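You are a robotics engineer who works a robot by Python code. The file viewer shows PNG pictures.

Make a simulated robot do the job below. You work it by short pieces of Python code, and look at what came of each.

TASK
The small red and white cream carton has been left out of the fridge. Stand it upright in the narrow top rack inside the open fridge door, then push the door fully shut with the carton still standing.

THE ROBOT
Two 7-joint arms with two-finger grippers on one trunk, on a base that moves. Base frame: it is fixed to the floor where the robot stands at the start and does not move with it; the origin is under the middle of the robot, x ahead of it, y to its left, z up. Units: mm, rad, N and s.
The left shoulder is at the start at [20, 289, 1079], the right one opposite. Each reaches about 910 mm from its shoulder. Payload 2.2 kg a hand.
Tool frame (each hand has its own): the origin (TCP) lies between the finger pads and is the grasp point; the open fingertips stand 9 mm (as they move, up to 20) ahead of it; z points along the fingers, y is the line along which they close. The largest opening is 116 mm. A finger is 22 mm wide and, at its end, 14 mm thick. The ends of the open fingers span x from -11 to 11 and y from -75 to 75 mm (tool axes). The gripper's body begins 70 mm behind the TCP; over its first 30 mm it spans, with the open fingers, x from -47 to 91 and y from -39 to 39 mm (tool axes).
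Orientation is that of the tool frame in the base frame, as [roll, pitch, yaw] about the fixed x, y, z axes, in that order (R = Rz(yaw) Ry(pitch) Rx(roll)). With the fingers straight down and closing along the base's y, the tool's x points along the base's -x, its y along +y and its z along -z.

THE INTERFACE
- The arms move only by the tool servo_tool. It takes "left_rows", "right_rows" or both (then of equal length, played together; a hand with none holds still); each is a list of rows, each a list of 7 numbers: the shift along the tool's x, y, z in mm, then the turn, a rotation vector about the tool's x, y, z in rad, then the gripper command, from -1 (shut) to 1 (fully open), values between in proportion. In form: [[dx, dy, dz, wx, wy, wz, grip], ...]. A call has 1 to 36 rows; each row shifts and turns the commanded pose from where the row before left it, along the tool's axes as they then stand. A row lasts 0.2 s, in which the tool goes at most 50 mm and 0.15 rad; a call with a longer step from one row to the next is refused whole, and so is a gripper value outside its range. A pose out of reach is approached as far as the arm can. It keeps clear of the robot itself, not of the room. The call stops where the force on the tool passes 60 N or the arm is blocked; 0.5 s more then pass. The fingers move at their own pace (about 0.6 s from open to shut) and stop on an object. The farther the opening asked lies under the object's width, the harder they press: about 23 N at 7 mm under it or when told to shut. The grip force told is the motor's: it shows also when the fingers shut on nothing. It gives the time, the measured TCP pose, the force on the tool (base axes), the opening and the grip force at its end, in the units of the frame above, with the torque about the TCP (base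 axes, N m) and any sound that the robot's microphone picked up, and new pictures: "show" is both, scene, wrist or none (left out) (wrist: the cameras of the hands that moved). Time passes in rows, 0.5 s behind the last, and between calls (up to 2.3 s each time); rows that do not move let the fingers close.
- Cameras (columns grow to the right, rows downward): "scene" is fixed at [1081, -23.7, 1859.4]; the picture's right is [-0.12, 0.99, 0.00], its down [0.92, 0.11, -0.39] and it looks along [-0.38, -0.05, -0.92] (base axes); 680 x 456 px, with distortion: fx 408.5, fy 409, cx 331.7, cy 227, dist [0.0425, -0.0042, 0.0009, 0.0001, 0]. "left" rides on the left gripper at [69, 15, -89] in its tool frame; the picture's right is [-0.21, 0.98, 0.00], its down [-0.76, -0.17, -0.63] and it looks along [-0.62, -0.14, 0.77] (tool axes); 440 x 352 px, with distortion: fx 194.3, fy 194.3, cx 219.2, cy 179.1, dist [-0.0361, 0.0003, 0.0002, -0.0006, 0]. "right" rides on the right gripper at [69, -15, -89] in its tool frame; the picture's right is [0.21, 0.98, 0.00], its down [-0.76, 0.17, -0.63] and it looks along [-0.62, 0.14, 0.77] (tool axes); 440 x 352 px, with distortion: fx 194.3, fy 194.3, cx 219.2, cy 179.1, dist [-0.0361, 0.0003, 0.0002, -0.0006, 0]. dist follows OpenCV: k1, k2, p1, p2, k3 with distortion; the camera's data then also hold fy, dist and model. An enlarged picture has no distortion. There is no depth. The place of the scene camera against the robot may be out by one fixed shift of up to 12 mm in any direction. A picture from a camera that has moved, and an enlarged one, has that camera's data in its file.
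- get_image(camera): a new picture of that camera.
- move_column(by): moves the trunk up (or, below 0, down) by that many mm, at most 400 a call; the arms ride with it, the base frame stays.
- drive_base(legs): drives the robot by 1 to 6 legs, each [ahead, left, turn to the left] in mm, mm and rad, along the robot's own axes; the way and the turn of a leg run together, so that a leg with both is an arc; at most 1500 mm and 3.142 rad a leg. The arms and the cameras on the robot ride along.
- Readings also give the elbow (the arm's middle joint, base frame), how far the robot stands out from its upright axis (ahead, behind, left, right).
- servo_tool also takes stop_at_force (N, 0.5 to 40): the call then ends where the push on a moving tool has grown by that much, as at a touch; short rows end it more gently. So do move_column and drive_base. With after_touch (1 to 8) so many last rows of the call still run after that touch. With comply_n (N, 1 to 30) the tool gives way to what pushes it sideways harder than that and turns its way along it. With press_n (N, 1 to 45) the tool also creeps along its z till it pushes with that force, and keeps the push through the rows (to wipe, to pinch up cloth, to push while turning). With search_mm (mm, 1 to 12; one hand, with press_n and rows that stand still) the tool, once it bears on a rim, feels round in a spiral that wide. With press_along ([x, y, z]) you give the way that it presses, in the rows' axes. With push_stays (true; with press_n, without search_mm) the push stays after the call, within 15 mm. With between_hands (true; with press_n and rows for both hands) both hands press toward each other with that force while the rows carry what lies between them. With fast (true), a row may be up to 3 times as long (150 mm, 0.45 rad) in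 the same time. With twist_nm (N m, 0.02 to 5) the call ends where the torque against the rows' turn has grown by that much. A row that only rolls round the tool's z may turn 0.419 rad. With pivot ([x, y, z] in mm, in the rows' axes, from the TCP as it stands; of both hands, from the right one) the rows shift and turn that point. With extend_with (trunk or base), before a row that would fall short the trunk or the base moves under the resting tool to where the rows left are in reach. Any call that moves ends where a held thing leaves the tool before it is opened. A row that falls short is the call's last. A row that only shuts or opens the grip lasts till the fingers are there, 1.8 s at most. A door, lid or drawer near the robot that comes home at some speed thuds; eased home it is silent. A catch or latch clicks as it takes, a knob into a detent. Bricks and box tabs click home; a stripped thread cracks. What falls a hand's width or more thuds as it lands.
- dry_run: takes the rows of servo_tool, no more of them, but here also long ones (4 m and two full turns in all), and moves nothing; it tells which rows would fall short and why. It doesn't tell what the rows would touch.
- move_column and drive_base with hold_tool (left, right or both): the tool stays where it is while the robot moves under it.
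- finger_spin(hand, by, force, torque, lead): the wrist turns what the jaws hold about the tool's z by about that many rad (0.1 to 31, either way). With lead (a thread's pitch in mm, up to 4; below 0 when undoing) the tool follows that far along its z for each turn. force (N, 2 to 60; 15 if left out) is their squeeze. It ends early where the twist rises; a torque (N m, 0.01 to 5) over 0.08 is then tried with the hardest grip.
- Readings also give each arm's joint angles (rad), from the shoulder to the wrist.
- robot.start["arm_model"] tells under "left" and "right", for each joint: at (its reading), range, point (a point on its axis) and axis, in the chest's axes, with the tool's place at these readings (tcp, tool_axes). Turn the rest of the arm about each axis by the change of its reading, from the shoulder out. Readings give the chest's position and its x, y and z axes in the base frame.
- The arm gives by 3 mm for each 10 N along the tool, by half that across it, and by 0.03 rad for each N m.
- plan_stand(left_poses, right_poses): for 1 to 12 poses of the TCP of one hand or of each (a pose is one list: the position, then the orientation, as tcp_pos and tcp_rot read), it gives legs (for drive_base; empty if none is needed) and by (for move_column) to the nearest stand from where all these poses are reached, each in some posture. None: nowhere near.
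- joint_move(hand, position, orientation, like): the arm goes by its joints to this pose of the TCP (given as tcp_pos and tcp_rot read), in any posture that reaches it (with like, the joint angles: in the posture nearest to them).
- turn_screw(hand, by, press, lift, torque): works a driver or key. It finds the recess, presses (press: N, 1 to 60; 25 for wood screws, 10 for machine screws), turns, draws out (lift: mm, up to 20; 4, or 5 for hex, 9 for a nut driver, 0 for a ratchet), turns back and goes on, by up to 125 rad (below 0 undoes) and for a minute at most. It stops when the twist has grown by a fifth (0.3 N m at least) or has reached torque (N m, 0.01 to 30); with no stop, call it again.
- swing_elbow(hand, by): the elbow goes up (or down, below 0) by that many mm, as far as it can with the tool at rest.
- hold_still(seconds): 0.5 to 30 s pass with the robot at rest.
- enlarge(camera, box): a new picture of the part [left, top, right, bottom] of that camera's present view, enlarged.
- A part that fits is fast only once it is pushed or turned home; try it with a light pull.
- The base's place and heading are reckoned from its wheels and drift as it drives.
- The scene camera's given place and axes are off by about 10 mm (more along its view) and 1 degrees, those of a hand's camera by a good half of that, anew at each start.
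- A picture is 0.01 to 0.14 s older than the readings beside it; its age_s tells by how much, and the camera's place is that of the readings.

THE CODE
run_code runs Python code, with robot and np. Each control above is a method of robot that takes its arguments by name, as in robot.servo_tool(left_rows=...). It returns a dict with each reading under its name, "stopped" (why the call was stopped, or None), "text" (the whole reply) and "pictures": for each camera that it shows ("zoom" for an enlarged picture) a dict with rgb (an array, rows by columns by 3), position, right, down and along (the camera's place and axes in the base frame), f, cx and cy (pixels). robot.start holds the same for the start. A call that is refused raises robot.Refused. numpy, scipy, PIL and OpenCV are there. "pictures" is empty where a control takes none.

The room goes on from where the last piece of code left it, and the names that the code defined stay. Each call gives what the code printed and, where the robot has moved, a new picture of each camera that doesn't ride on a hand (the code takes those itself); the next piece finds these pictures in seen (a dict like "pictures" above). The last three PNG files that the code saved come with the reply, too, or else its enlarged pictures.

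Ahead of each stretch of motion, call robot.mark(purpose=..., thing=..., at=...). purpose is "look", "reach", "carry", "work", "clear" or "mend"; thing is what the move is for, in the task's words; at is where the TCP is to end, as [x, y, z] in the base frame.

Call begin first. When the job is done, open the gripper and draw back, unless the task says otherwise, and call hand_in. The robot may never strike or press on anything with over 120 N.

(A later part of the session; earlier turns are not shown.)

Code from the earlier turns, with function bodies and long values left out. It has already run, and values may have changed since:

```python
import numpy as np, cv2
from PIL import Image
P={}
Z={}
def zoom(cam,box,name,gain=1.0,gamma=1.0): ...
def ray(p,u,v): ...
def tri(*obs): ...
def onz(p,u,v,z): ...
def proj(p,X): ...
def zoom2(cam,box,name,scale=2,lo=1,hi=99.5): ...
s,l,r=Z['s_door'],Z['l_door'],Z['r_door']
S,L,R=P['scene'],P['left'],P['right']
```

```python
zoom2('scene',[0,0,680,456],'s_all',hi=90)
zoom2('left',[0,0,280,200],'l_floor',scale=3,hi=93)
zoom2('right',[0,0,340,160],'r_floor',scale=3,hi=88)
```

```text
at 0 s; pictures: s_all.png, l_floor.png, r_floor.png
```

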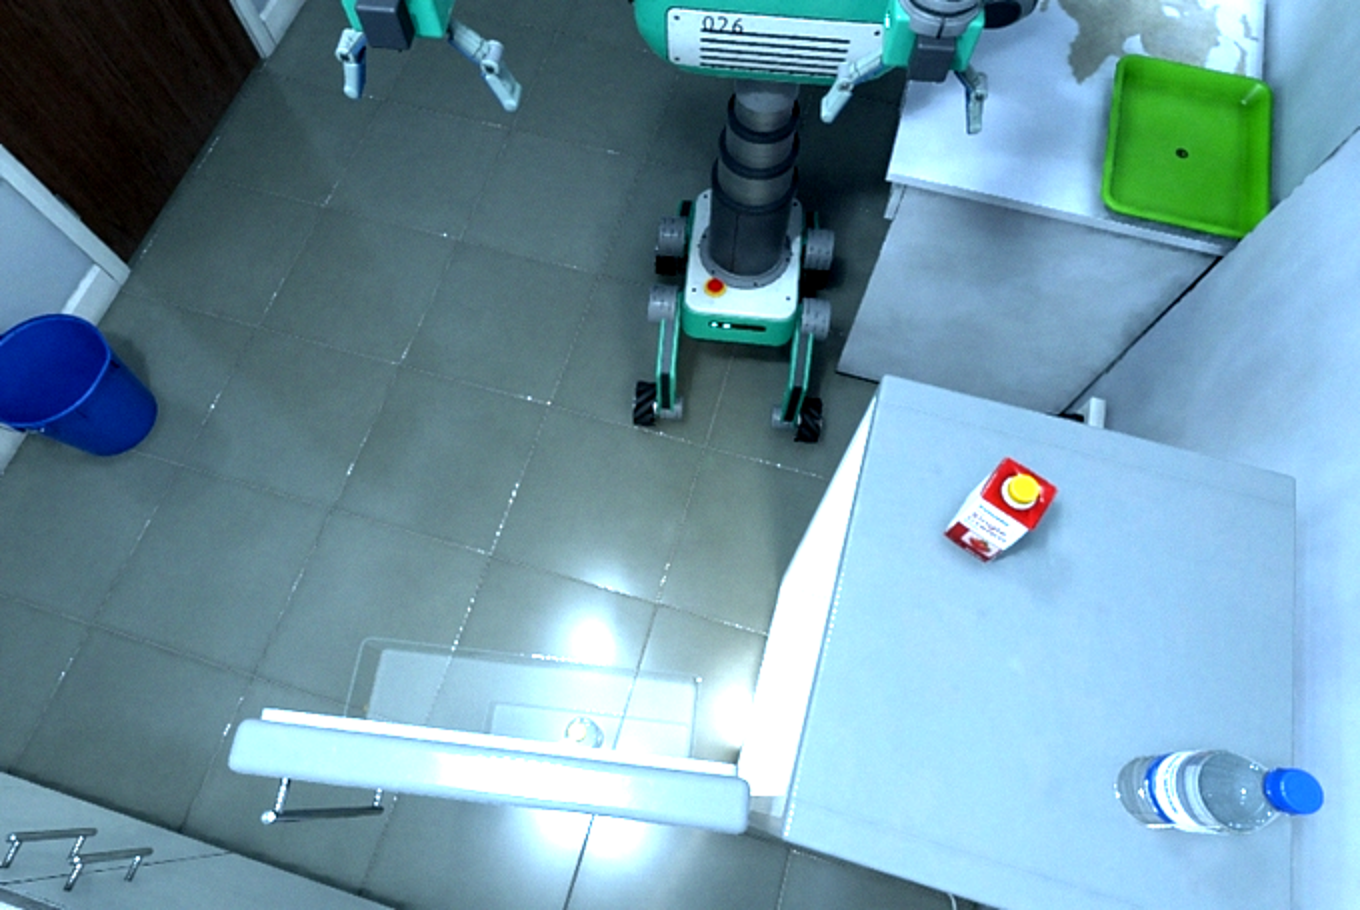

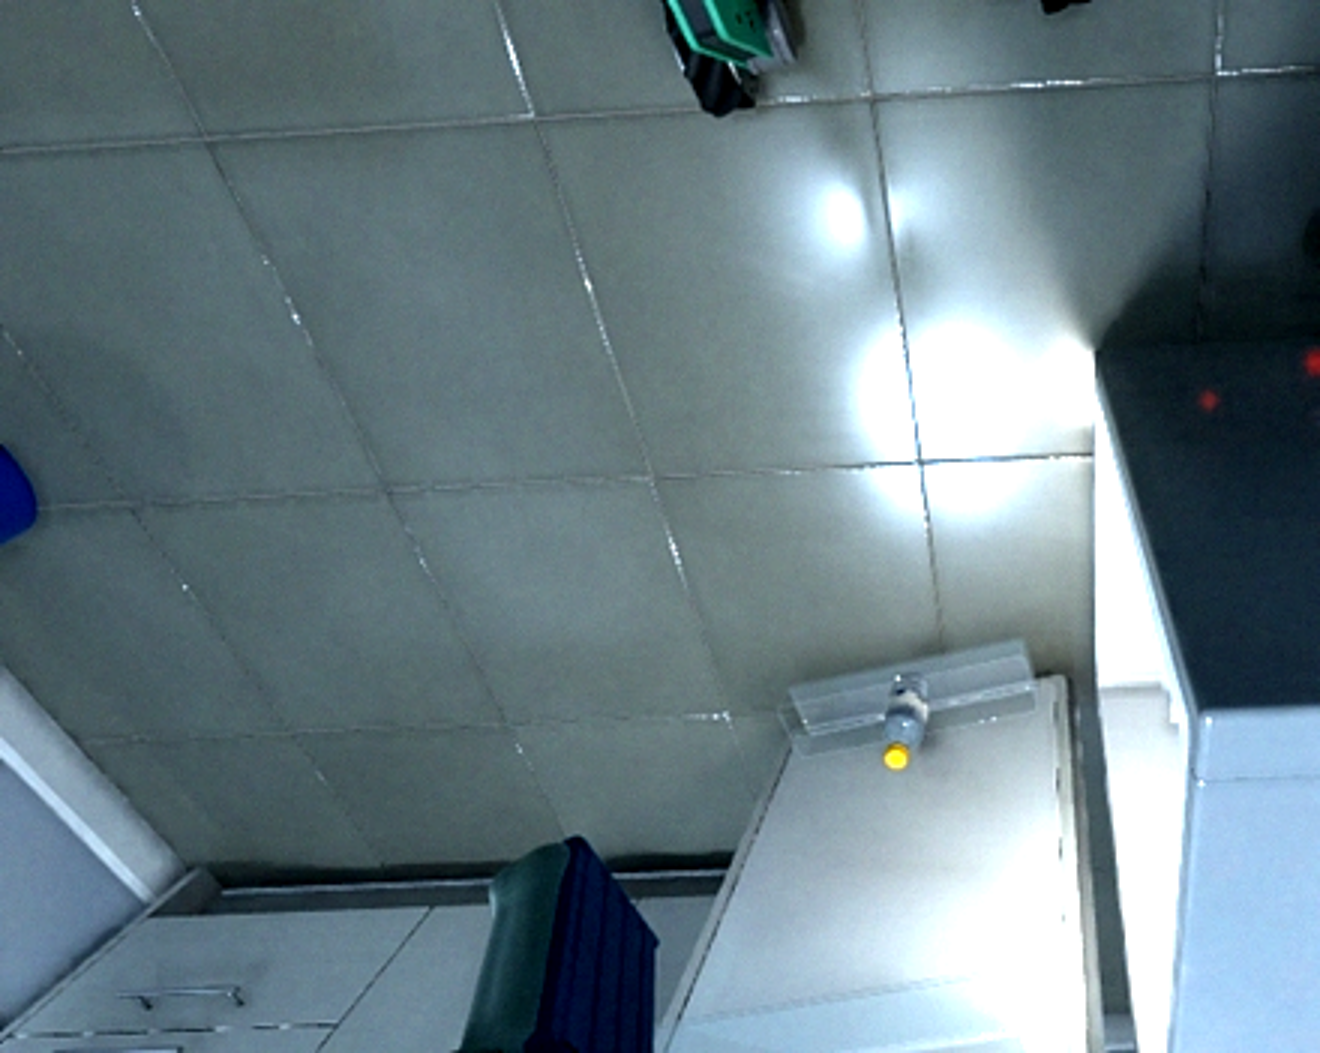

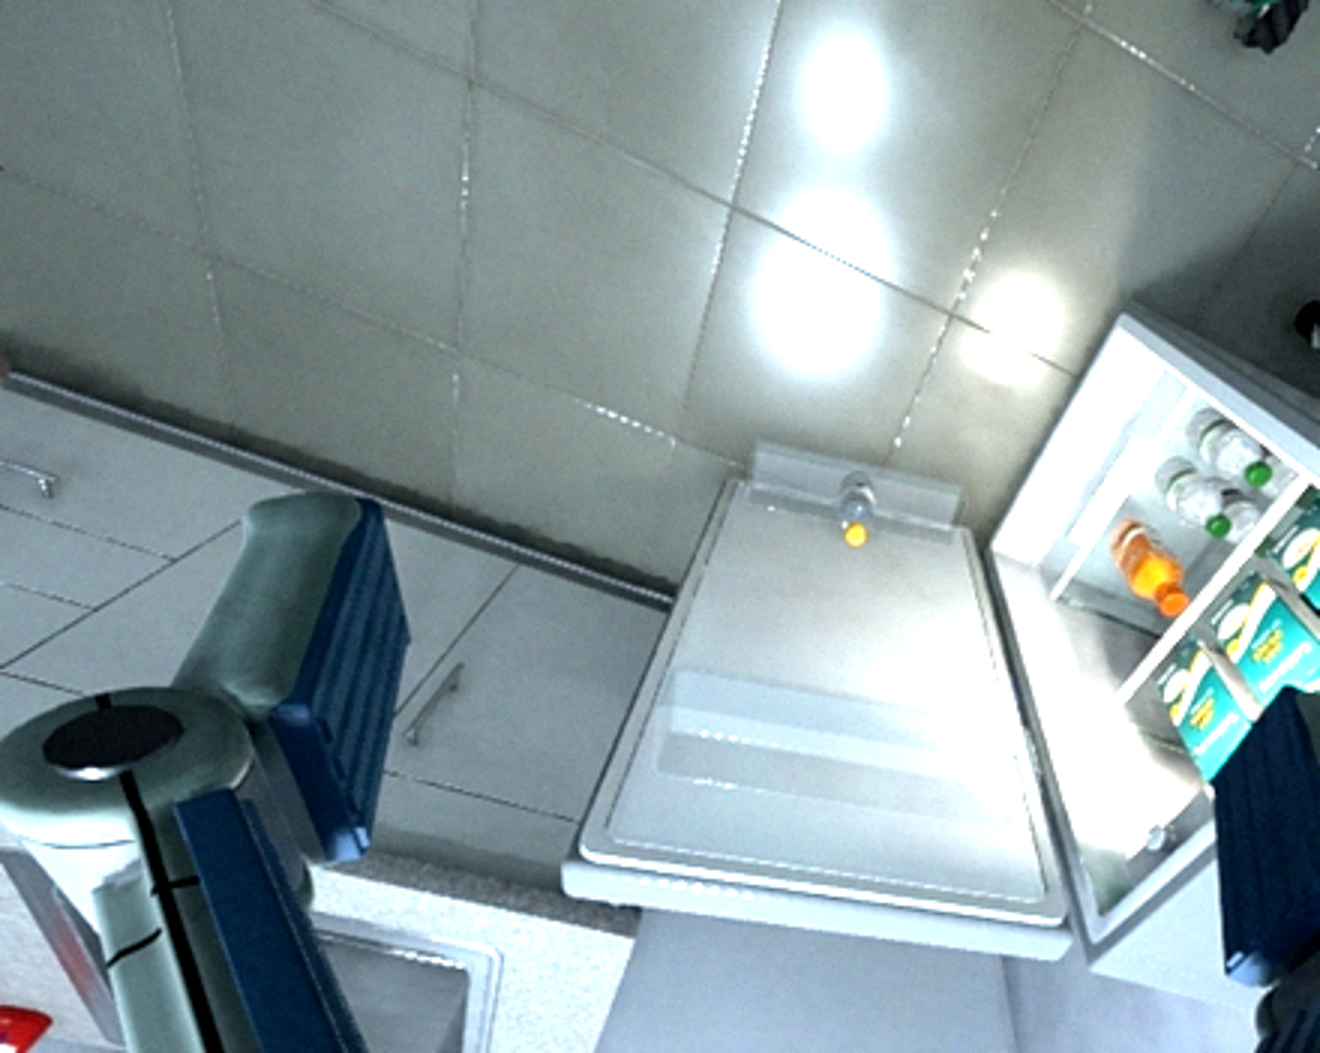

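```python
from scipy.spatial.transform import Rotation as Rot
from scipy.optimize import least_squares
st=robot.start
def Rm(rpy): return Rot.from_euler('xyz',rpy).as_matrix()
def toolpt(rd,h,p): return np.array(rd[h+'_tcp_pos'])+Rm(rd[h+'_tcp_rot'])@np.array(p,float)
def corr(p,c):
    # c: 3 shift (camera axes), 3 rotvec (camera axes)
    M=np.array([p['right'],p['down'],p['along']]).T
    U,_,Vt=np.linalg.svd(M);M=U@Vt
    q=dict(p); q['position']=np.array(p['position'])+M@c[:3]
    M2=M@Rot.from_rotvec(c[3:]).as_matrix()
    q['right'],q['down'],q['along']=M2.T
    return q
tiles=[('s_base',543,868,0,0),('s_base',41,733,0,-1),('s_base',204,313,-1,-1),('s_fr',472,181,0,0),('s_fr',211,109,0,-1),('s_fr',112,363,1,-1),('s_fr',396,446,1,0),('s_rack',1123,112,1,0),
('s_rh',404,559,-2,-3),('s_rh',1072,714,-2,-2),('s_rh',1315,203,-3,-2),('s_all',401,364,0,-2),('s_all',258,326,0,-3),('s_all',254,677,2,-2),('s_all',90,625,2,-3),('s_all',326,206,-1,-3),
('l_floor',873,97,0,0),('l_floor',535,118,0,-1),('l_floor',206,140,0,-2),('l_floor',1216,76,0,1),('l_floor',920,461,1,0),('l_floor',652,477,1,-1),('l_floor',387,490,1,-2),('l_floor',130,504,1,-3),('l_floor',729,714,2,-1),('l_floor',505,724,2,-2),('l_floor',288,733,2,-3),
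('r_floor',1085,22,0,0),('r_floor',1302,158,0,1),('r_floor',952,314,1,0),('r_floor',732,207,1,-1),('r_floor',471,79,1,-2),('r_floor',458,350,2,-2),('r_floor',207,252,2,-3),('r_floor',677,440,2,-1)]
known=[('s_rh',278,556,toolpt(st,'right',[-10,-57.25,9])),('s_rh',1045,622,toolpt(st,'right',[-10,57.25,9])),('s_lh',254,697,toolpt(st,'left',[-10,-57.2,9])),('s_lh',1026,763,toolpt(st,'left',[-10,57.2,9]))]
pts={'A':[('s_cart',335,79),('l_cart',228,233),('r_cart',318,202)],'D':[('s_cart',262,190),('l_cart',168,288),('r_cart',213,238)],
'B':[('s_cart',480,172),('r_cart',338,240)],'C':[('s_cart',410,286),('r_cart',238,274)],"D'":[('s_cart',158,296),('l_cart',107,118),('r_cart',89,93)],"A'":[('l_cart',152,65),('r_cart',170,56)],
'bcap':[('s_rack',850,546),('l_door',221.5,82),('r_door',236,80)]}
ci={'s':0,'l':1,'r':2}
def unpack(x): return x[:18].reshape(3,6),x[18:23],x[23:].reshape(-1,3)
def res(x,verbose=False):
    C,g,X=unpack(x);out=[]
    cam={n:corr(Z[n],C[ci[n[0]]]) for n in Z}
    def e(n,u,v,W,sig):
        d=(proj(cam[n],W)-[u,v])/cam[n]['f']*1000
        if verbose: print(n,u,v,d.round(1))
        out.extend(d/sig)
    c,s_=np.cos(g[2]),np.sin(g[2])
    for n,u,v,i,j in tiles:
        e(n,u,v,[g[0]+c*i*g[3]-s_*j*g[4],g[1]+s_*i*g[3]+c*j*g[4],0],1.0 if n[0]=='s' and n!='s_all' else 2.0)
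    for n,u,v,W in known: e(n,u,v,W,3)
    for k,(nm,ob) in enumerate(pts.items()):
        for n,u,v in ob: e(n,u,v,X[k],1.0 if n[0]=='s' else 1.5)
    out.extend(C[0,:3]/10);out.extend(C[0,3:]/0.012)
    for k in (1,2): out.extend(C[k,:3]/4);out.extend(C[k,3:]/0.007)
    return np.array(out)
X0=[tri(*[(Z[n],u,v) for n,u,v in ob])[0] for ob in pts.values()]
g0=onz(Z['s_base'],543,868,0)
x0=np.r_[np.zeros(18),g0[0],g0[1],-0.165,370,370,np.ravel(X0)]
sol=least_squares(res,x0,x_scale='jac',loss='soft_l1')
C,g,X=unpack(sol.x);res(sol.x,True)
print(C,g);print(dict(zip(pts,X.round(1))))
```

```text
s_base 543 868 [ 0.5 -0.6]
s_base 41 733 [-0.2 -0.6]
s_base 204 313 [ 0.2 -1. ]
s_fr 472 181 [1.4 0. ]
s_fr 211 109 [0.1 1.1]
s_fr 112 363 [0.3 0.6]
s_fr 396 446 [-1.8  0.1]
s_rack 1123 112 [ 0.2 -0.5]
s_rh 404 559 [0.1 0.2]
s_rh 1072 714 [ 0.1 -0.1]
s_rh 1315 203 [-0.2  0.6]
s_all 401 364 [-0.9  0.9]
s_all 258 326 [-0.7  0.4]
s_all 254 677 [-2.  -1.4]
s_all 90 625 [ 0.6 -1.5]
s_all 326 206 [-1.4  0.2]
l_floor 873 97 [-0.4  0.3]
l_floor 535 118 [1.1 0.3]
l_floor 206 140 [-0.2 -1.3]
l_floor 1216 76 [ 0.3 -0.3]
l_floor 920 461 [0.7 2.1]
l_floor 652 477 [-0.3 -0.4]
l_floor 387 490 [0.1 0.3]
l_floor 130 504 [-3.9 -0.4]
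l_floor 729 714 [-0.6  0.2]
l_floor 505 724 [ 3.2 -0. ]
l_floor 288 733 [2.1 0.8]
r_floor 1085 22 [-3.7 -2.5]
r_floor 1302 158 [-1.7  0.6]
r_floor 952 314 [1.7 1.1]
r_floor 732 207 [ 0.6 -0.3]
r_floor 471 79 [ 0.2 -0.1]
r_floor 458 350 [1.7 3.4]
r_floor 207 252 [-0.3 -0.8]
r_floor 677 440 [-0.8 -1.1]
s_rh 278 556 [8.7 1.2]
s_rh 1045 622 [-11.6  -0.6]
s_lh 254 697 [11.   1.5]
s_lh 1026 763 [-7.6 -0.5]
s_cart 335 79 [ 0.2 -1.3]
l_cart 228 233 [0.8 0.6]
r_cart 318 202 [-1.6 -0.6]
s_cart 262 190 [-0.1  0.2]
l_cart 168 288 [-0.2 -0.4]
r_cart 213 238 [0.3 0.4]
s_cart 480 172 [ 0.4 -0.4]
r_cart 338 240 [-0.5  0.1]
s_cart 410 286 [-0.7  0.8]
r_cart 238 274 [ 1.1 -0.1]
s_cart 158 296 [0.3 0.5]
l_cart 107 118 [-1.1  0.1]
r_cart 89 93 [ 0.8 -0.3]
l_cart 152 65 [-0.3 -0.9]
r_cart 170 56 [0.1 1.2]
s_rack 850 546 [-0.2  0. ]
l_door 221.5 82 [0.2 0.3]
r_door 236 80 [ 0.3 -0.4]
[[-5.599 -2.645  2.639 -0.003 -0.004  0.006]
 [-0.714 -1.051  0.839 -0.006  0.004  0.005]
 [ 1.051  0.357 15.771  0.001 -0.004 -0.008]] [285.159 -46.055  -0.173 403.018 403.888]
{'A': array([ 742. ,  252.4, 1120.7]), 'D': array([ 786.1,  226.7, 1119.8]), 'B': array([ 770.8,  299.6, 1119.7]), 'C': array([ 814.7,  273.6, 1119.5]), "D'": array([786.4, 228.4, 999.7]), "A'": array([ 743.1,  254.5, 1001. ]), 'bcap': array([ 993. , -217.4,  302.3])}
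at 0 s; pictures: none, as the robot has not moved
```

```python
def res(x,verbose=False):
    C,g,X=unpack(x[:-1]);hw=x[-1];out=[]
    cam={n:corr(Z[n],C[ci[n[0]]]) for n in Z}
    def e(n,u,v,W,sig):
        d=(proj(cam[n],W)-[u,v])/cam[n]['f']*1000
        if verbose and np.abs(d).max()>2: print(n,u,v,d.round(1))
        out.extend(d/sig)
    c,s_=np.cos(g[2]),np.sin(g[2])
    for n,u,v,i,j in tiles:
        e(n,u,v,[g[0]+c*i*g[3]-s_*j*g[4],g[1]+s_*i*g[3]+c*j*g[4],0],1.0 if n[0]=='s' and n!='s_all' else 2.0)
    for (n,u,v,W),h,sg in zip(known,['right','right','left','left'],[-1,1,-1,1]): e(n,u,v,toolpt(st,h,[-10,sg*hw,9]),3)
    for k,(nm,ob) in enumerate(pts.items()):
        for n,u,v in ob: e(n,u,v,X[k],1.0 if n[0]=='s' else 1.5)
    out.extend(C[0,:3]/10);out.extend(C[0,3:]/0.012);out.append((g[3]-g[4])/0.5)
    for k in (1,2): out.extend(C[k,:3]/[4,4,6]);out.extend(C[k,3:]/0.007)
    return np.array(out)
sol=least_squares(res,np.r_[x0,60],x_scale='jac')
C,g,X=unpack(sol.x[:-1]);res(sol.x,True)
print(C,g,sol.x[-1]);print(dict(zip(pts,X.round(1))))
K={n:corr(Z[n],C[ci[n[0]]]) for n in Z}
s,l,r=K['s_rack'],K['l_rack'],K['r_rack']
print('rim FL',tri((s,126,225),(r,82,248)))
print('rim FR',tri((s,1271,355),(r,808,372),(l,708,205)))
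print('bot FL',tri((s,192,263),(r,115,172)))
print('bot FR',tri((s,1253,385),(r,782,288),(l,678,106)))
print('rim BL',tri((r,76,377),(l,42,414)))
print('rim BR',tri((r,745,483),(l,710,325)))
print('fl BL',tri((r,108,296),(l,75,313)))
print('fl BR',tri((r,728,400),(l,682,220)))
s,l,r=K['s_door'],K['l_door'],K['r_door']
print('gasket top free',tri((s,63,222),(r,69,268)))
print('gasket top hinge',tri((s,601,285),(r,362,311),(l,311,282)))
print('fr near',tri((K['s_fr'],773,60),(K['r_fr'],697,284),(K['l_fr'],402,287)))
print('fr far',tri((K['s_fr'],608,846),(K['r_fr'],280,643),(K['l_fr'],377,643)))
for uv in [(35,233),(22,292),(615,300),(612,363)]: print('door top',onz(s,*uv,1000))
for z in (950,900,850): print('handle top',onz(s,68,345,z),onz(s,80,338,z),onz(s,195,337,z-250))
b=K['s_base']
print('wheels',onz(b,312,795,50),onz(b,912,850,50),'counter foot',onz(b,965,628,0))
a=K['s_all']
print('counter top corner',onz(a,888,178,900),onz(a,905,85,900))
print('bucket',onz(a,155,405,0),'far cabinet',onz(a,180,832,100),onz(a,360,896,100),'door wall',onz(a,135,262,0))
print('water', tri((corr(S,C[0]),651,399),(corr(L,C[1]),385,317),(corr(R,C[2]),406,309)))
```

```text
l_floor 920 461 [0.7 2.5]
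l_floor 130 504 [-3.7 -0.5]
l_floor 505 724 [3.5 0.2]
l_floor 288 733 [2.5 0.9]
r_floor 1085 22 [-2.9 -2.6]
r_floor 458 350 [1.8 3.4]
[[-6.424 -1.219 -1.159 -0.003 -0.003  0.007]
 [ 0.471 -0.257  0.23  -0.006  0.003  0.006]
 [-0.148  1.43  15.436  0.001 -0.003 -0.008]] [286.052 -45.181  -0.173 403.779 404.072] 64.88821298667214
{'A': array([ 744. ,  253.8, 1121. ]), 'D': array([ 788.1,  227.9, 1120.2]), 'B': array([ 772.8,  301. , 1120.1]), 'C': array([ 816.8,  274.9, 1119.9]), "D'": array([788.4, 229.5, 999.7]), "A'": array([ 744.9,  255.8, 1001. ]), 'bcap': array([ 995.1, -217.5,  301.5])}
rim FL (array([ 948.889, -419.996,  868.119]), [0.3, 0.3])
rim FR (array([951.631,  -7.983, 863.076]), [7.8, 4.5, 11.0])
bot FL (array([ 950.361, -418.768,  797.119]), [0.5, 0.5])
bot FR (array([950.013, -16.255, 794.114]), [2.7, 1.1, 3.1])
rim BL (array([1052.309, -421.266,  862.261]), [0.2, 0.2])
rim BR (array([1044.774,  -17.314,  869.316]), [0.8, 0.8])
fl BL (array([1042.044, -417.074,  800.267]), [0.4, 0.4])
fl BR (array([1024.455,  -27.645,  815.548]), [2.5, 2.5])
gasket top free (array([1047.248, -461.461,  978.17 ]), [2.0, 2.0])
gasket top hinge (array([1047.206,   28.212,  981.557]), [2.0, 3.2, 2.3])
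fr near (array([596.947, 160.881, 996.438]), [0.8, 0.4, 1.1])
fr far (array([1108.29 ,   74.294,  994.94 ]), [3.2, 1.6, 1.7])
door top [1059.771 -470.425 1000.   ]
door top [1108.14  -466.435 1000.   ]
door top [1056.867   40.889 1000.   ]
door top [1106.031   42.129 1000.   ]
handle top [1147.915 -436.861  950.   ] [1141.121 -427.88   950.   ] [1141.699 -406.788  700.   ]
handle top [1151.582 -459.185  900.   ] [1144.416 -449.711  900.   ] [1144.309 -423.009  650.   ]
handle top [1155.25  -481.508  850.   ] [1147.711 -471.541  850.   ] [1146.919 -439.23   600.   ]
wheels [ 269.207 -221.987   50.   ] [264.432 223.806  50.   ] counter foot [ 47.176 263.624   0.   ]
counter top corner [218.077 185.029 900.   ] [ 34.623 208.595 900.   ]
bucket [  326.308 -1426.593     0.   ] far cabinet [1252.171 -979.818  100.   ] [1320.068 -603.414  100.   ] door wall [  -82.988 -1631.308     0.   ]
water (array([1026.709,  418.126, 1208.611]), [1.2, 0.8, 1.3])
at 0 s; pictures: none, as the robot has not moved
```

```python
from scipy.spatial.transform import Slerp
def ori(az,tilt,roll=0):
    # fingers point to azimuth az (deg), tilted from straight down by tilt (deg)
    R0=np.diag([-1.,1,-1])
    return Rot.from_euler('z',az,degrees=True).as_matrix()@Rot.from_euler('y',-tilt,degrees=True).as_matrix()@R0@Rot.from_euler('z',roll,degrees=True).as_matrix()
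def pose(rd,h): return np.array(rd[h+'_tcp_pos'],float),Rm(rd[h+'_tcp_rot'])
def rows_from(p0,R0,poses,grip):
    rows=[];g=np.broadcast_to(grip,len(poses))
    for (p,R_),gi in zip(poses,g):
        d=R0.T@(p-p0);w=Rot.from_matrix(R0.T@R_).as_rotvec()
        rows.append([*map(float,d),*map(float,w),float(gi)]);p0,R0=p,R_
    return rows
def ease(n):
    t=np.arange(1,n+1)/n;return (1-np.cos(np.pi*t))/2*0.75+0.25*t
def bez(ctrl,s):
    c=[np.array(a,float) for a in ctrl]
    while len(c)>1:c=[a*(1-s)+b*s for a,b in zip(c,c[1:])]
    return c[0]
def path(ctrl,R0,R1,n,rot_end=1.0):
    sl=Slerp([0,1],Rot.from_matrix([R0,R1]))
    return [(bez(ctrl,s),sl(min(1,s/rot_end)).as_matrix()) for s in ease(n)]
def chk(rows):
    a=np.array(rows);return len(a),np.linalg.norm(a[:,:3],axis=1).max().round(1),np.linalg.norm(a[:,3:6],axis=1).max().round(3)
def gw(w): return 2*w/116-1
def rel(stand,p,R_):
    Rz=Rot.from_euler('z',stand[2],degrees=True).as_matrix()
    return Rz.T@(np.array(p,float)-[stand[0],stand[1],0]),Rz.T@R_
cart=np.array([780.4,264.4,1087.]);Rg=ori(-30.7,45)
pL,RL=pose(st,'left');pR,RR=pose(st,'right')
pre=cart-100*Rg[:,2]
H=np.array([1090.,33.])
def doorpt(th,r,off,z):
    # th: closing angle in deg (0 = as it stands); off: outward from the hinge line
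    a=np.radians(-89.7-th);u=np.array([np.cos(a),np.sin(a)]);n=np.array([-u[1],u[0]])
    return np.r_[H+r*u+off*n,z]
print(doorpt(0,400,17,950),doorpt(100,400,17,950))
for stand in [(540,-600,50),(500,-560,45),(470,-560,35),(560,-600,45)]:
    Rz=Rot.from_euler('z',stand[2],degrees=True).as_matrix()[:2,:2]
    print('==',stand,[np.linalg.norm(np.array(stand[:2])+Rz@w-H).round() for w in ([275,225],[275,110],[275,-110],[275,-225],[170,0])])
    seq=[(pre,Rg),(cart,Rg),(cart+[-20,0,70],Rg),rel(stand,[990,-200,1010],ori(0,45)),rel(stand,[1000,-200,882],ori(0,45)),rel(stand,[900,-200,1000],ori(0,45))]
    print(robot.dry_run(left_rows=rows_from(pL,RL,seq,1))['text'])
    seq=[rel(stand,doorpt(0,390,70,1080),ori(125,40))]+[rel(stand,doorpt(t,390,35,950),ori(125-0.45*t,40+0.2*t)) for t in (0,25,50,75,100,103)]
    print(robot.dry_run(right_rows=rows_from(pR,RR,seq,-1))['text'])
```

```text
[1109.094 -366.906  950.   ] [692.854  83.639 950.   ]
== (540, -600, 50) [np.float64(612.0), np.float64(577.0), np.float64(571.0), np.float64(601.0), np.float64(669.0)]
every row is in reach
right hand would fall short: row 6, 7 (row 6: the arm would meet the robot's body; short by 74.0 mm and 0.087 rad; no clear posture reaches the last pose from here; it does with the base 141.0 mm ahead and 141.0 to the left; with extend_with the robot looks for a place from which the rows are in reach)
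== (500, -560, 45) [np.float64(604.0), np.float64(572.0), np.float64(573.0), np.float64(606.0), np.float64(667.0)]
every row is in reach
right hand would fall short: row 6, 7 (row 6: the arm would meet the robot's body; short by 62.0 mm and 0.07 rad; no clear posture reaches the last pose from here; it does with the base 141.0 mm ahead and 141.0 to the left; it does with the tool turned by [0.297, -0.436, 0.0] rad about the base axes; with extend_with the robot looks for a place from which the rows are in reach)
== (470, -560, 35) [np.float64(581.0), np.float64(573.0), np.float64(621.0), np.float64(674.0), np.float64(690.0)]
every row is in reach
right hand would fall short: row 6, 7 (row 6: the arm would meet the robot's body; short by 126.0 mm and 0.157 rad; no clear posture reaches the last pose from here; it does with the base 71.0 mm ahead and 71.0 to the left and the trunk moved by 150.0; with extend_with the robot looks for a place from which the rows are in reach)
== (560, -600, 45) [np.float64(568.0), np.float64(549.0), np.float64(577.0), np.float64(623.0), np.float64(656.0)]
every row is in reach
right hand would fall short: row 5, 6, 7 (row 5: the arm would meet the robot's body; short by 21.0 mm and 0.035 rad; no clear posture reaches the last pose from here; it does with the base 141.0 mm ahead and 141.0 to the left; with extend_with the robot looks for a place from which the rows are in reach)
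at 0 s; pictures: scene
```

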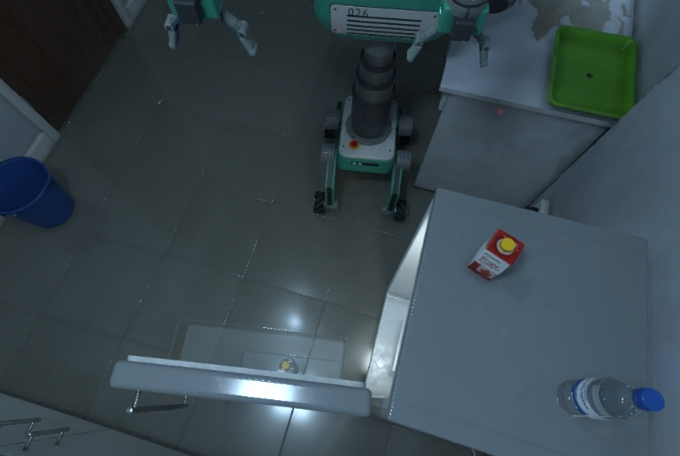

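```python
for stand in [(560,-590,60),(580,-590,70),(620,-620,70),(540,-550,65),(600,-600,80),(520,-530,75)]:
    Rz=Rot.from_euler('z',stand[2],degrees=True).as_matrix()[:2,:2]
    print('==',stand,[float(np.linalg.norm(np.array(stand[:2])+Rz@w-H).round()) for w in ([275,225],[275,110],[275,-110],[275,-225],[170,0])])
    seq=[(pre,Rg),(cart,Rg),(cart+[-20,0,70],Rg),rel(stand,[990,-200,1010],ori(0,45)),rel(stand,[1000,-200,882],ori(0,45)),rel(stand,[900,-200,1000],ori(0,45))]
    print(robot.dry_run(left_rows=rows_from(pL,RL,seq,1))['text'][:200])
    seq=[rel(stand,doorpt(0,390,70,1080),ori(125,40))]+[rel(stand,doorpt(t,390,35,950),ori(125-0.35*t,40+0.2*t)) for t in (0,25,50,75,100,103)]
    lrows=rows_from(pL,RL,[(np.array([430,330,1230.]),ori(0,10))]*7,1)
    print(robot.dry_run(right_rows=rows_from(pR,RR,seq,-1),left_rows=lrows)['text'][:200])
```

```text
== (560, -590, 60) [647.0, 589.0, 531.0, 535.0, 651.0]
every row is in reach
right hand would fall short: row 6 (row 6: the arm would meet the robot's body; short by 9.0 mm and 0.017 rad; the last pose is in reach with the trunk moved by 150.0 mm; with extend_with the robot lo
== (580, -590, 70) [690.0, 614.0, 509.0, 487.0, 647.0]
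every row is in reach
right hand would fall short: row 3, 4, 5 (row 3: joint 4 at its end (1 is at the shoulder); short by 22.0 mm and 0.017 rad; the last pose is in reach with the trunk moved by 50.0 mm; with extend_with 
== (620, -620, 70) [668.0, 598.0, 511.0, 499.0, 643.0]
every row is in reach
right hand would fall short: row 3, 4 (row 3: joint 4 at its end (1 is at the shoulder); short by 22.0 mm and 0.017 rad; the last pose is in reach with the trunk moved by 150.0 mm; with extend_with th
== (540, -550, 65) [681.0, 606.0, 506.0, 487.0, 642.0]
every row is in reach
right hand would fall short: row 4, 5, 6, 7 (row 4: joint 1, 4 at its end (1 is at the shoulder); short by 154.0 mm and 0.175 rad; another posture of the arm reaches the last pose; with extend_with th
== (600, -600, 80) [738.0, 649.0, 507.0, 458.0, 655.0]
every row is in reach
right hand would fall short: row 3, 4, 5, 6, 7 (row 3: joint 4 at its end (1 is at the shoulder); short by 83.0 mm and 0.105 rad; another posture of the arm reaches the last pose; with extend_with the
== (520, -530, 75) [755.0, 662.0, 510.0, 454.0, 660.0]
left hand would fall short: row 4, 5 (row 4: joint 2 at its end (1 is at the shoulder); short by 25.0 mm and 0.017 rad; another posture of the arm reaches the last pose; with extend_with the robot loo
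right hand would fall short: row 3, 4, 5, 6, 7 (row 3: joint 4 at its end (1 is at the shoulder); short by 30.0 mm and 0.035 rad; another posture of the arm reaches the last pose; with extend_with the
at 0 s; pictures: scene
```

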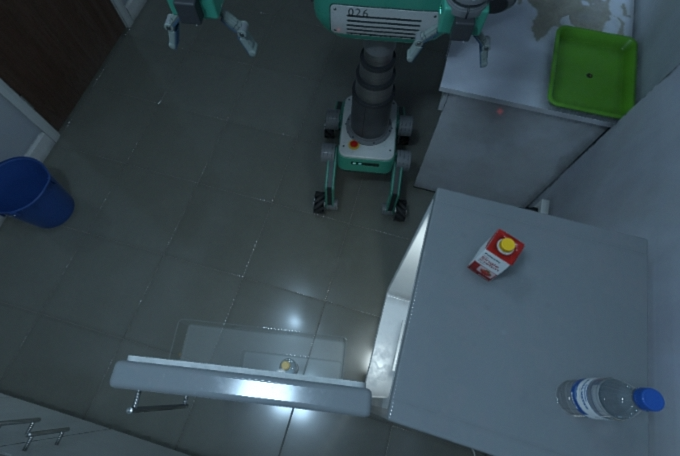

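```python
for stand in [(540,-600,50),(560,-610,54),(520,-590,50),(550,-600,56),(510,-560,45)]:
    Rz=Rot.from_euler('z',stand[2],degrees=True).as_matrix()[:2,:2]
    print('==',stand,[float(np.linalg.norm(np.array(stand[:2])+Rz@w-H).round()) for w in ([275,225],[275,110],[275,-110],[275,-225],[170,0])])
    for r_ in (300,340):
      for az1,t1 in ((100,60),(100,70)):
        seq=[rel(stand,doorpt(0,r_,70,1080),ori(135,45))]+[rel(stand,doorpt(t,r_,35,950),ori(135+(az1-135)*t/100,45+(t1-45)*t/100)) for t in (0,25,50,75,100,103,107)]
        lrows=rows_from(pL,RL,[(np.array([430,330,1230.]),ori(0,10))]*8,1)
        print(r_,az1,t1,robot.dry_run(right_rows=rows_from(pR,RR,seq,-1),left_rows=lrows)['text'][:130])
```

```text
== (540, -600, 50) [612.0, 577.0, 571.0, 601.0, 669.0]
300 100 60 right hand would fall short: row 6 (row 6: the arm would meet the robot's body; short by 5.0 mm and 0.0 rad; another posture of th
300 100 70 every row is in reach
340 100 60 right hand would fall short: row 6 (row 6: the arm would meet the robot's body; short by 32.0 mm and 0.035 rad; no clear posture r
340 100 70 every row is in reach
== (560, -610, 54) [621.0, 579.0, 560.0, 583.0, 664.0]
300 100 60 right hand would fall short: row 7 (row 7: the arm would meet the robot's body; short by 14.0 mm and 0.017 rad; another posture of
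300 100 70 every row is in reach
340 100 60 right hand would fall short: row 6 (row 6: the arm would meet the robot's body; short by 27.0 mm and 0.035 rad; the last pose is i
340 100 70 every row is in reach
== (520, -590, 50) [626.0, 587.0, 573.0, 599.0, 675.0]
300 100 60 every row is in reach
300 100 70 every row is in reach
340 100 60 right hand would fall short: row 6 (row 6: the arm would meet the robot's body; short by 12.0 mm and 0.017 rad; another posture of
340 100 70 every row is in reach
== (550, -600, 56) [637.0, 588.0, 552.0, 567.0, 663.0]
300 100 60 every row is in reach
300 100 70 every row is in reach
340 100 60 right hand would fall short: row 7 (row 7: the arm would meet the robot's body; short by 18.0 mm and 0.017 rad; the last pose is i
340 100 70 every row is in reach
== (510, -560, 45) [595.0, 564.0, 567.0, 602.0, 660.0]
300 100 60 every row is in reach
300 100 70 every row is in reach
340 100 60 right hand would fall short: row 6 (row 6: the arm would meet the robot's body; short by 13.0 mm and 0.017 rad; the last pose is i
340 100 70 every row is in reach
at 0 s; pictures: scene
```

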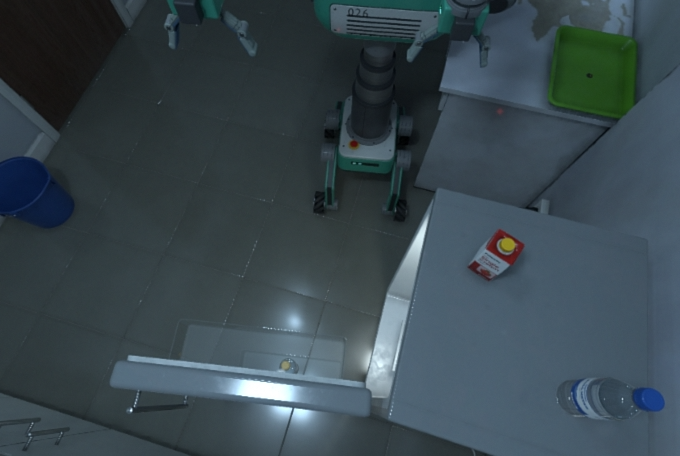

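```python
robot.mark(purpose='reach',thing='cream carton',at=cart.tolist())
ps=path([pL,[590,260,1255],pre-50*Rg[:,2],pre],RL,Rg,13,rot_end=0.95)
rows=rows_from(pL,RL,ps,1);print(chk(rows),robot.dry_run(left_rows=rows)['text'])
rd=robot.servo_tool(left_rows=rows,show='wrist');print(rd['text'])
print(pre,Rot.from_matrix(Rg).as_euler('xyz'))
rd1=rd
q=zoom2('left',[90,60,350,280],'l_pre',scale=2)
qc=corr(q,C[1]);im=q['rgb'].copy()
for W in X[:6]: cv2.circle(im,tuple(proj(qc,W).round().astype(int)),3,(0,255,0),-1)
Image.fromarray(im).save('l_pre.png')
zoom2('scene',[420,150,600,300],'s_pre')
```

```text
(13, np.float64(43.9), np.float64(0.109)) every row is in reach
clock: 3.7
left_tcp_pos: [718.0, 301.7, 1157.7]
left_tcp_rot: [-3.139, 0.782, 2.609]
left_wrist_force: [-0.1, 0.0, -0.3]
left_ft_torque: [-0.02, 0.01, -0.01]
left_width: 114.4
left_finger_force: 0.1
left_joint angles: [2.447, 0.461, 0.511, 1.176, -0.349, -0.735, -0.449]
left_elbow: [253.0, 435.7, 1317.0]
right_tcp_pos: [544.8, -298.3, 1325.4]
right_tcp_rot: [-3.142, 0.0, 3.14]
right_wrist_force: [-0.2, -0.4, -0.1]
right_ft_torque: [0.02, -0.02, -0.01]
right_width: 114.5
right_finger_force: 0.1
right_joint angles: [2.557, 0.012, -0.016, 0.552, 0.0, -2.002, -0.021]
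right_elbow: [248.3, -290.0, 1369.6]
left joints allow a turn about the tool's z of: [2.793, -4.189]
trunk travel left (down, up): [-222.0, 268.0]
robot x, y, heading: [-0.7, -2.0, 0.003]
stands out: [767.0, 274.0, 515.0, 373.0]
chest position: [5.5, 1.3, 1078.1]
chest axes: [[1.0, 0.0, -0.0043], [0.0, 1.0, -0.0008], [0.0043, 0.0008, 1.0]]
[ 719.599  300.501 1157.711] [3.142 0.785 2.606]
at 4 s; pictures: scene, l_pre.png, s_pre.png
```

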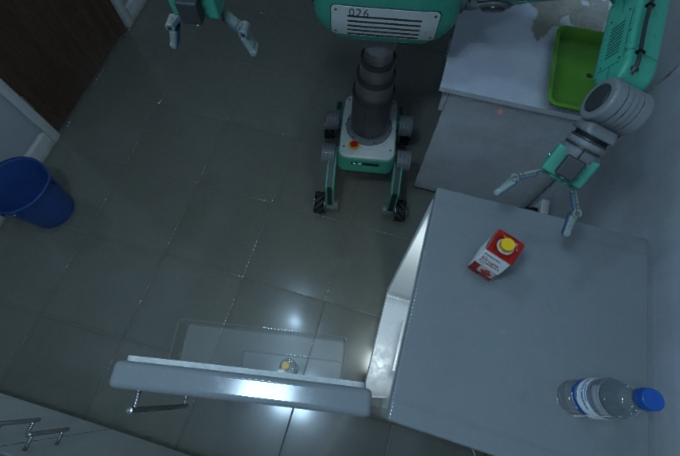

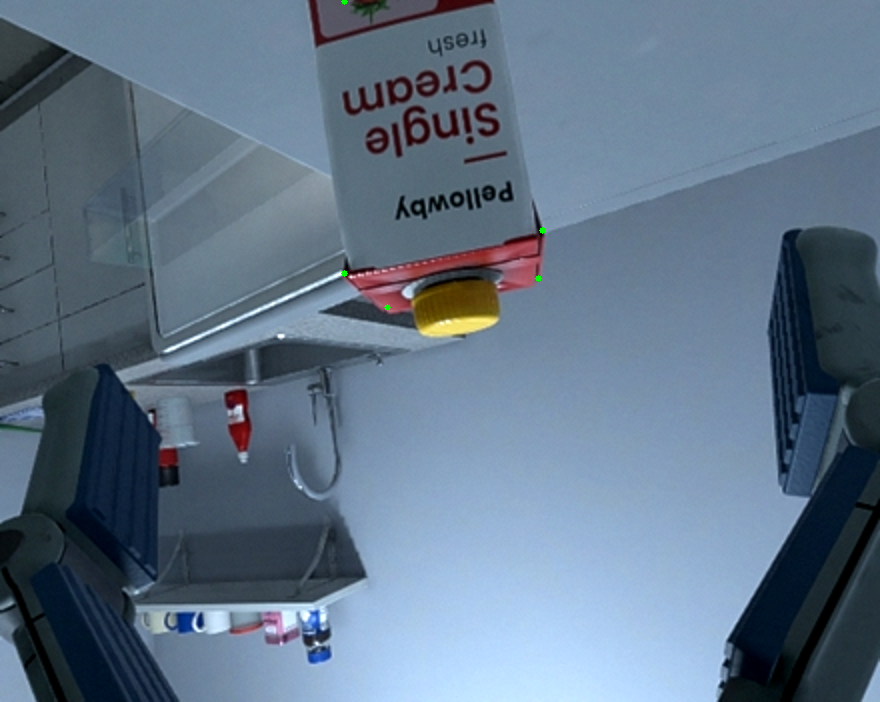

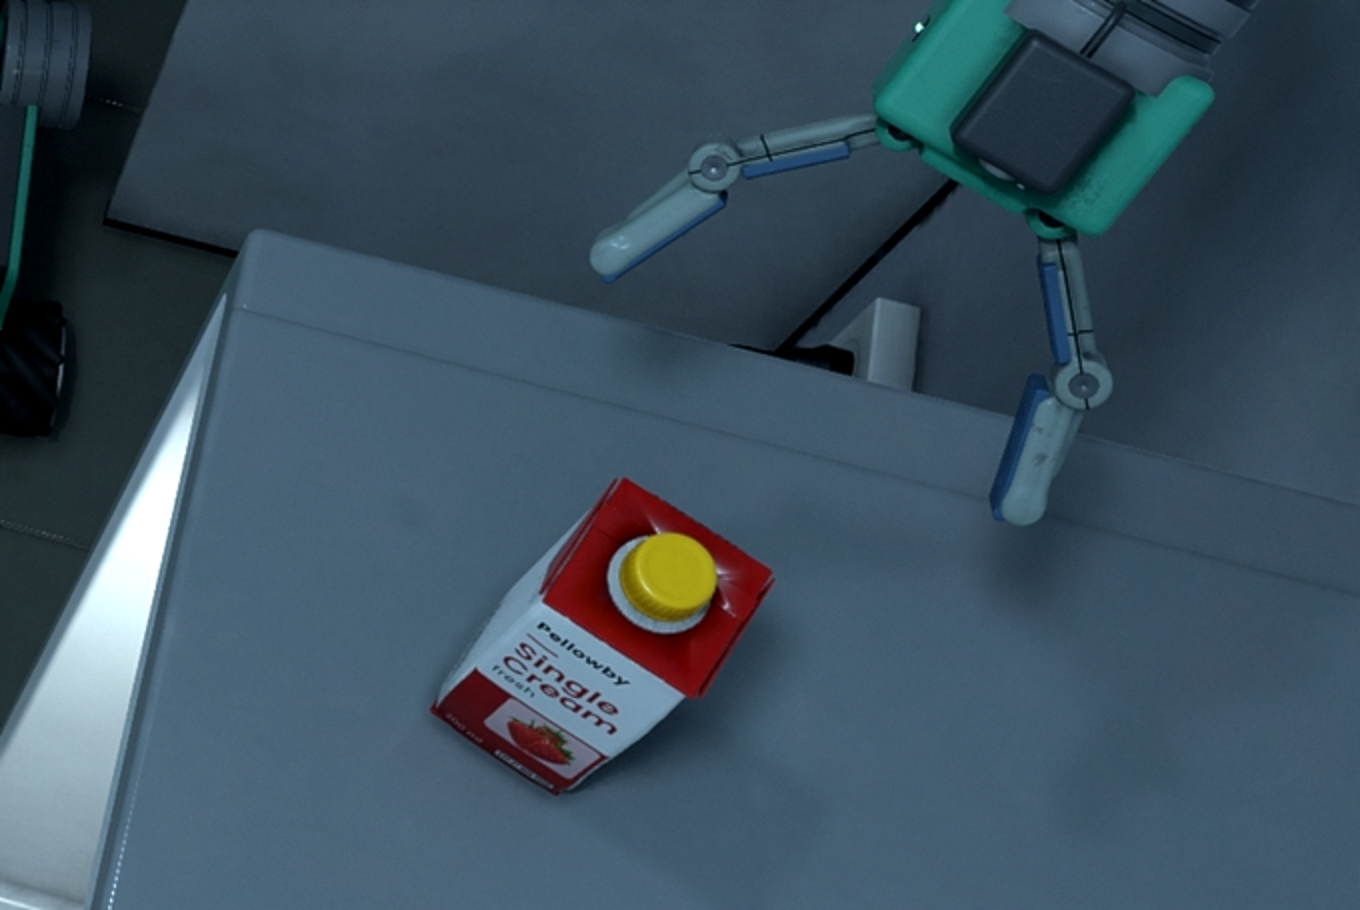

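```python
sp=corr(Z['s_pre'],C[0])
print([proj(sp,toolpt(rd1,'left',[-10,sg*64.9,9])) for sg in(-1,1)])
p0,R0=pose(rd1,'left')
ps=path([p0,cart],R0,Rg,6)
ps+= [ps[-1]]*5
grip=[1,1,gw(108),gw(100),gw(92),gw(84),gw(70),gw(58),gw(46),gw(46),gw(46)]
rows=rows_from(p0,R0,ps,grip);print(chk(rows))
rd=robot.servo_tool(left_rows=rows,show='wrist');print(rd['text']);rd2=rd
zoom2('left',[0,0,440,352],'l_g',scale=2)
zoom2('scene',[420,150,600,300],'s_g')
```

```text
[array([610.684, 287.392]), array([994.262, 519.614])]
(11, np.float64(23.2), np.float64(0.001))
clock: 7.1
left_tcp_pos: [779.5, 264.8, 1088.9]
left_tcp_rot: [-3.138, 0.784, 2.607]
left_wrist_force: [0.5, 1.6, 0.3]
left_mean force: [-0.05, 0.12, 0.1]
left_ft_torque: [0.02, 0.01, -0.02]
left_width: 52.8
left_finger_force: 18.6
left_joint angles: [2.204, 0.346, 0.572, 0.958, -0.311, -0.689, -0.494]
left_elbow: [315.1, 396.7, 1263.3]
right_tcp_pos: [545.2, -298.4, 1325.2]
right_tcp_rot: [-3.142, 0.0, 3.14]
right_wrist_force: [0.3, -0.4, 0.3]
right_mean force: [0.27, -0.17, 0.14]
right_ft_torque: [-0.01, 0.0, 0.0]
right_width: 114.5
right_finger_force: 0.1
right_joint angles: [2.559, 0.012, -0.016, 0.553, 0.0, -2.002, -0.021]
right_elbow: [246.1, -294.8, 1363.5]
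left joints allow a turn about the tool's z of: [2.793, -4.014]
trunk travel left (down, up): [-222.0, 268.0]
robot x, y, heading: [-0.7, -2.0, 0.003]
stands out: [819.0, 274.0, 474.0, 374.0]
chest position: [4.8, 0.6, 1077.6]
chest axes: [[1.0, 0.0, -0.005], [0.0, 1.0, -0.0007], [0.005, 0.0007, 1.0]]
at 7 s; pictures: scene, l_g.png, s_g.png
```

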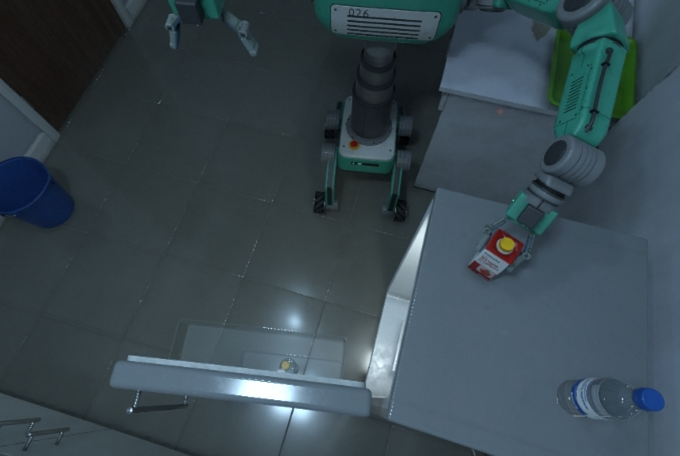

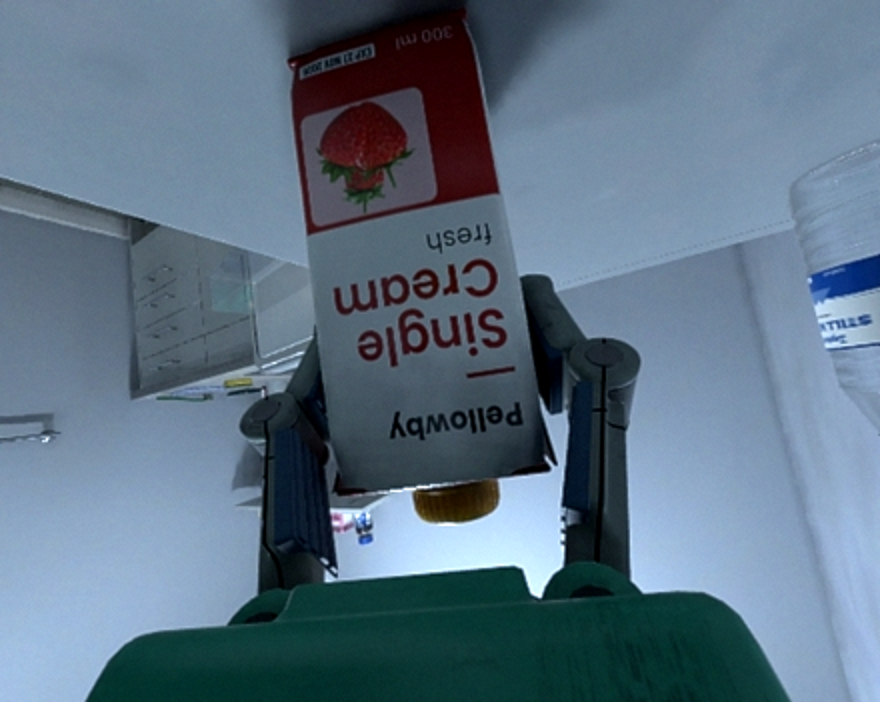

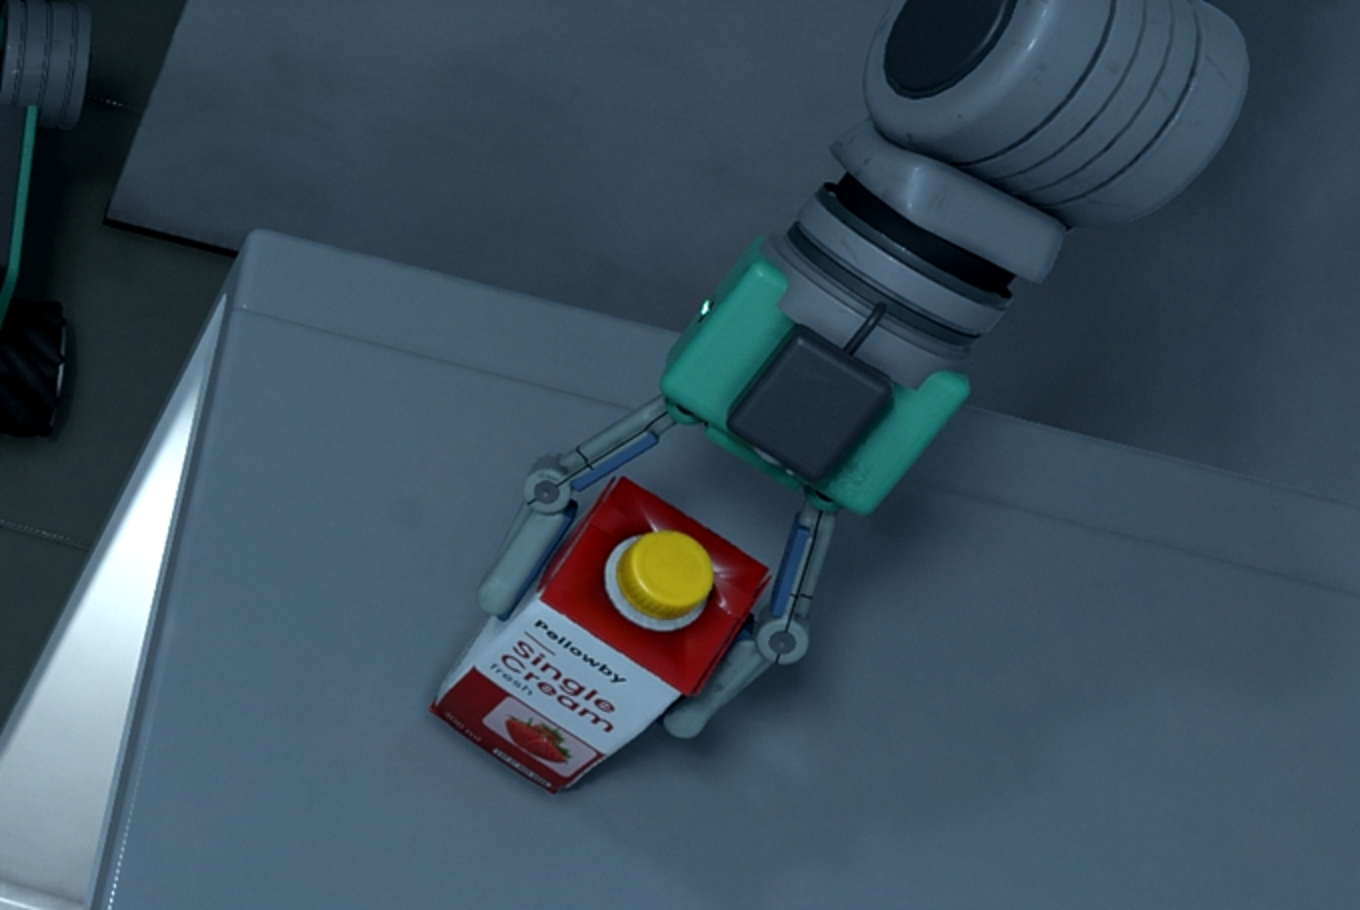

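```python
stand=(525,-590,51)
robot.mark(purpose='carry',thing='cream carton',at=[1000,-200,886])
p0,R0=pose(rd2,'left')
pc,Rc=rel(stand,[985,-195,1150],ori(0.3,45))
ps=path([p0,p0+[0,0,110],[700,150,1165],pc],R0,Rc,18)
# keep the orientation for the first rows of the lift
rows=rows_from(p0,R0,ps,gw(46));print(pc,chk(rows))
t=robot.dry_run(left_rows=rows+rows_from(pc,Rc,[rel(stand,[1000,-200,880],ori(0.3,45))],gw(46)))['text'];print(t)
if t.startswith('every'):
    rd=robot.servo_tool(left_rows=rows,show='wrist');print(rd['text']);rd3=rd
    zoom2('left',[0,0,440,352],'l_c',scale=2)
```

```text
[ 596.46  -108.906 1150.   ] (18, np.float64(43.0), np.float64(0.027))
every row is in reach
clock: 11.8
left_tcp_pos: [598.2, -109.4, 1148.4]
left_tcp_rot: [3.136, 0.785, 2.253]
left_wrist_force: [-0.4, 0.0, -2.9]
left_ft_torque: [0.01, -0.01, 0.0]
left_width: 52.8
left_finger_force: 18.6
left_joint angles: [2.503, -0.101, 0.75, 1.288, -0.23, -0.536, -0.197]
left_elbow: [253.6, 229.7, 1352.2]
right_tcp_pos: [546.2, -300.1, 1324.1]
right_tcp_rot: [3.14, 0.0, 3.14]
right_wrist_force: [-0.3, -0.4, -1.1]
right_ft_torque: [-0.01, 0.0, 0.0]
right_width: 114.5
right_finger_force: 0.1
right_joint angles: [2.559, 0.01, -0.016, 0.552, 0.0, -2.002, -0.019]
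right_elbow: [244.9, -291.1, 1363.5]
left joints allow a turn about the tool's z of: [3.316, -2.094]
trunk travel left (down, up): [-222.0, 268.0]
robot x, y, heading: [-0.7, -2.0, 0.003]
stands out: [641.0, 274.0, 350.0, 376.0]
chest position: [6.1, -2.1, 1078.2]
chest axes: [[1.0, 0.0, -0.0047], [0.0, 1.0, 0.0014], [0.0047, -0.0014, 1.0]]
at 12 s; pictures: scene, l_c.png
```

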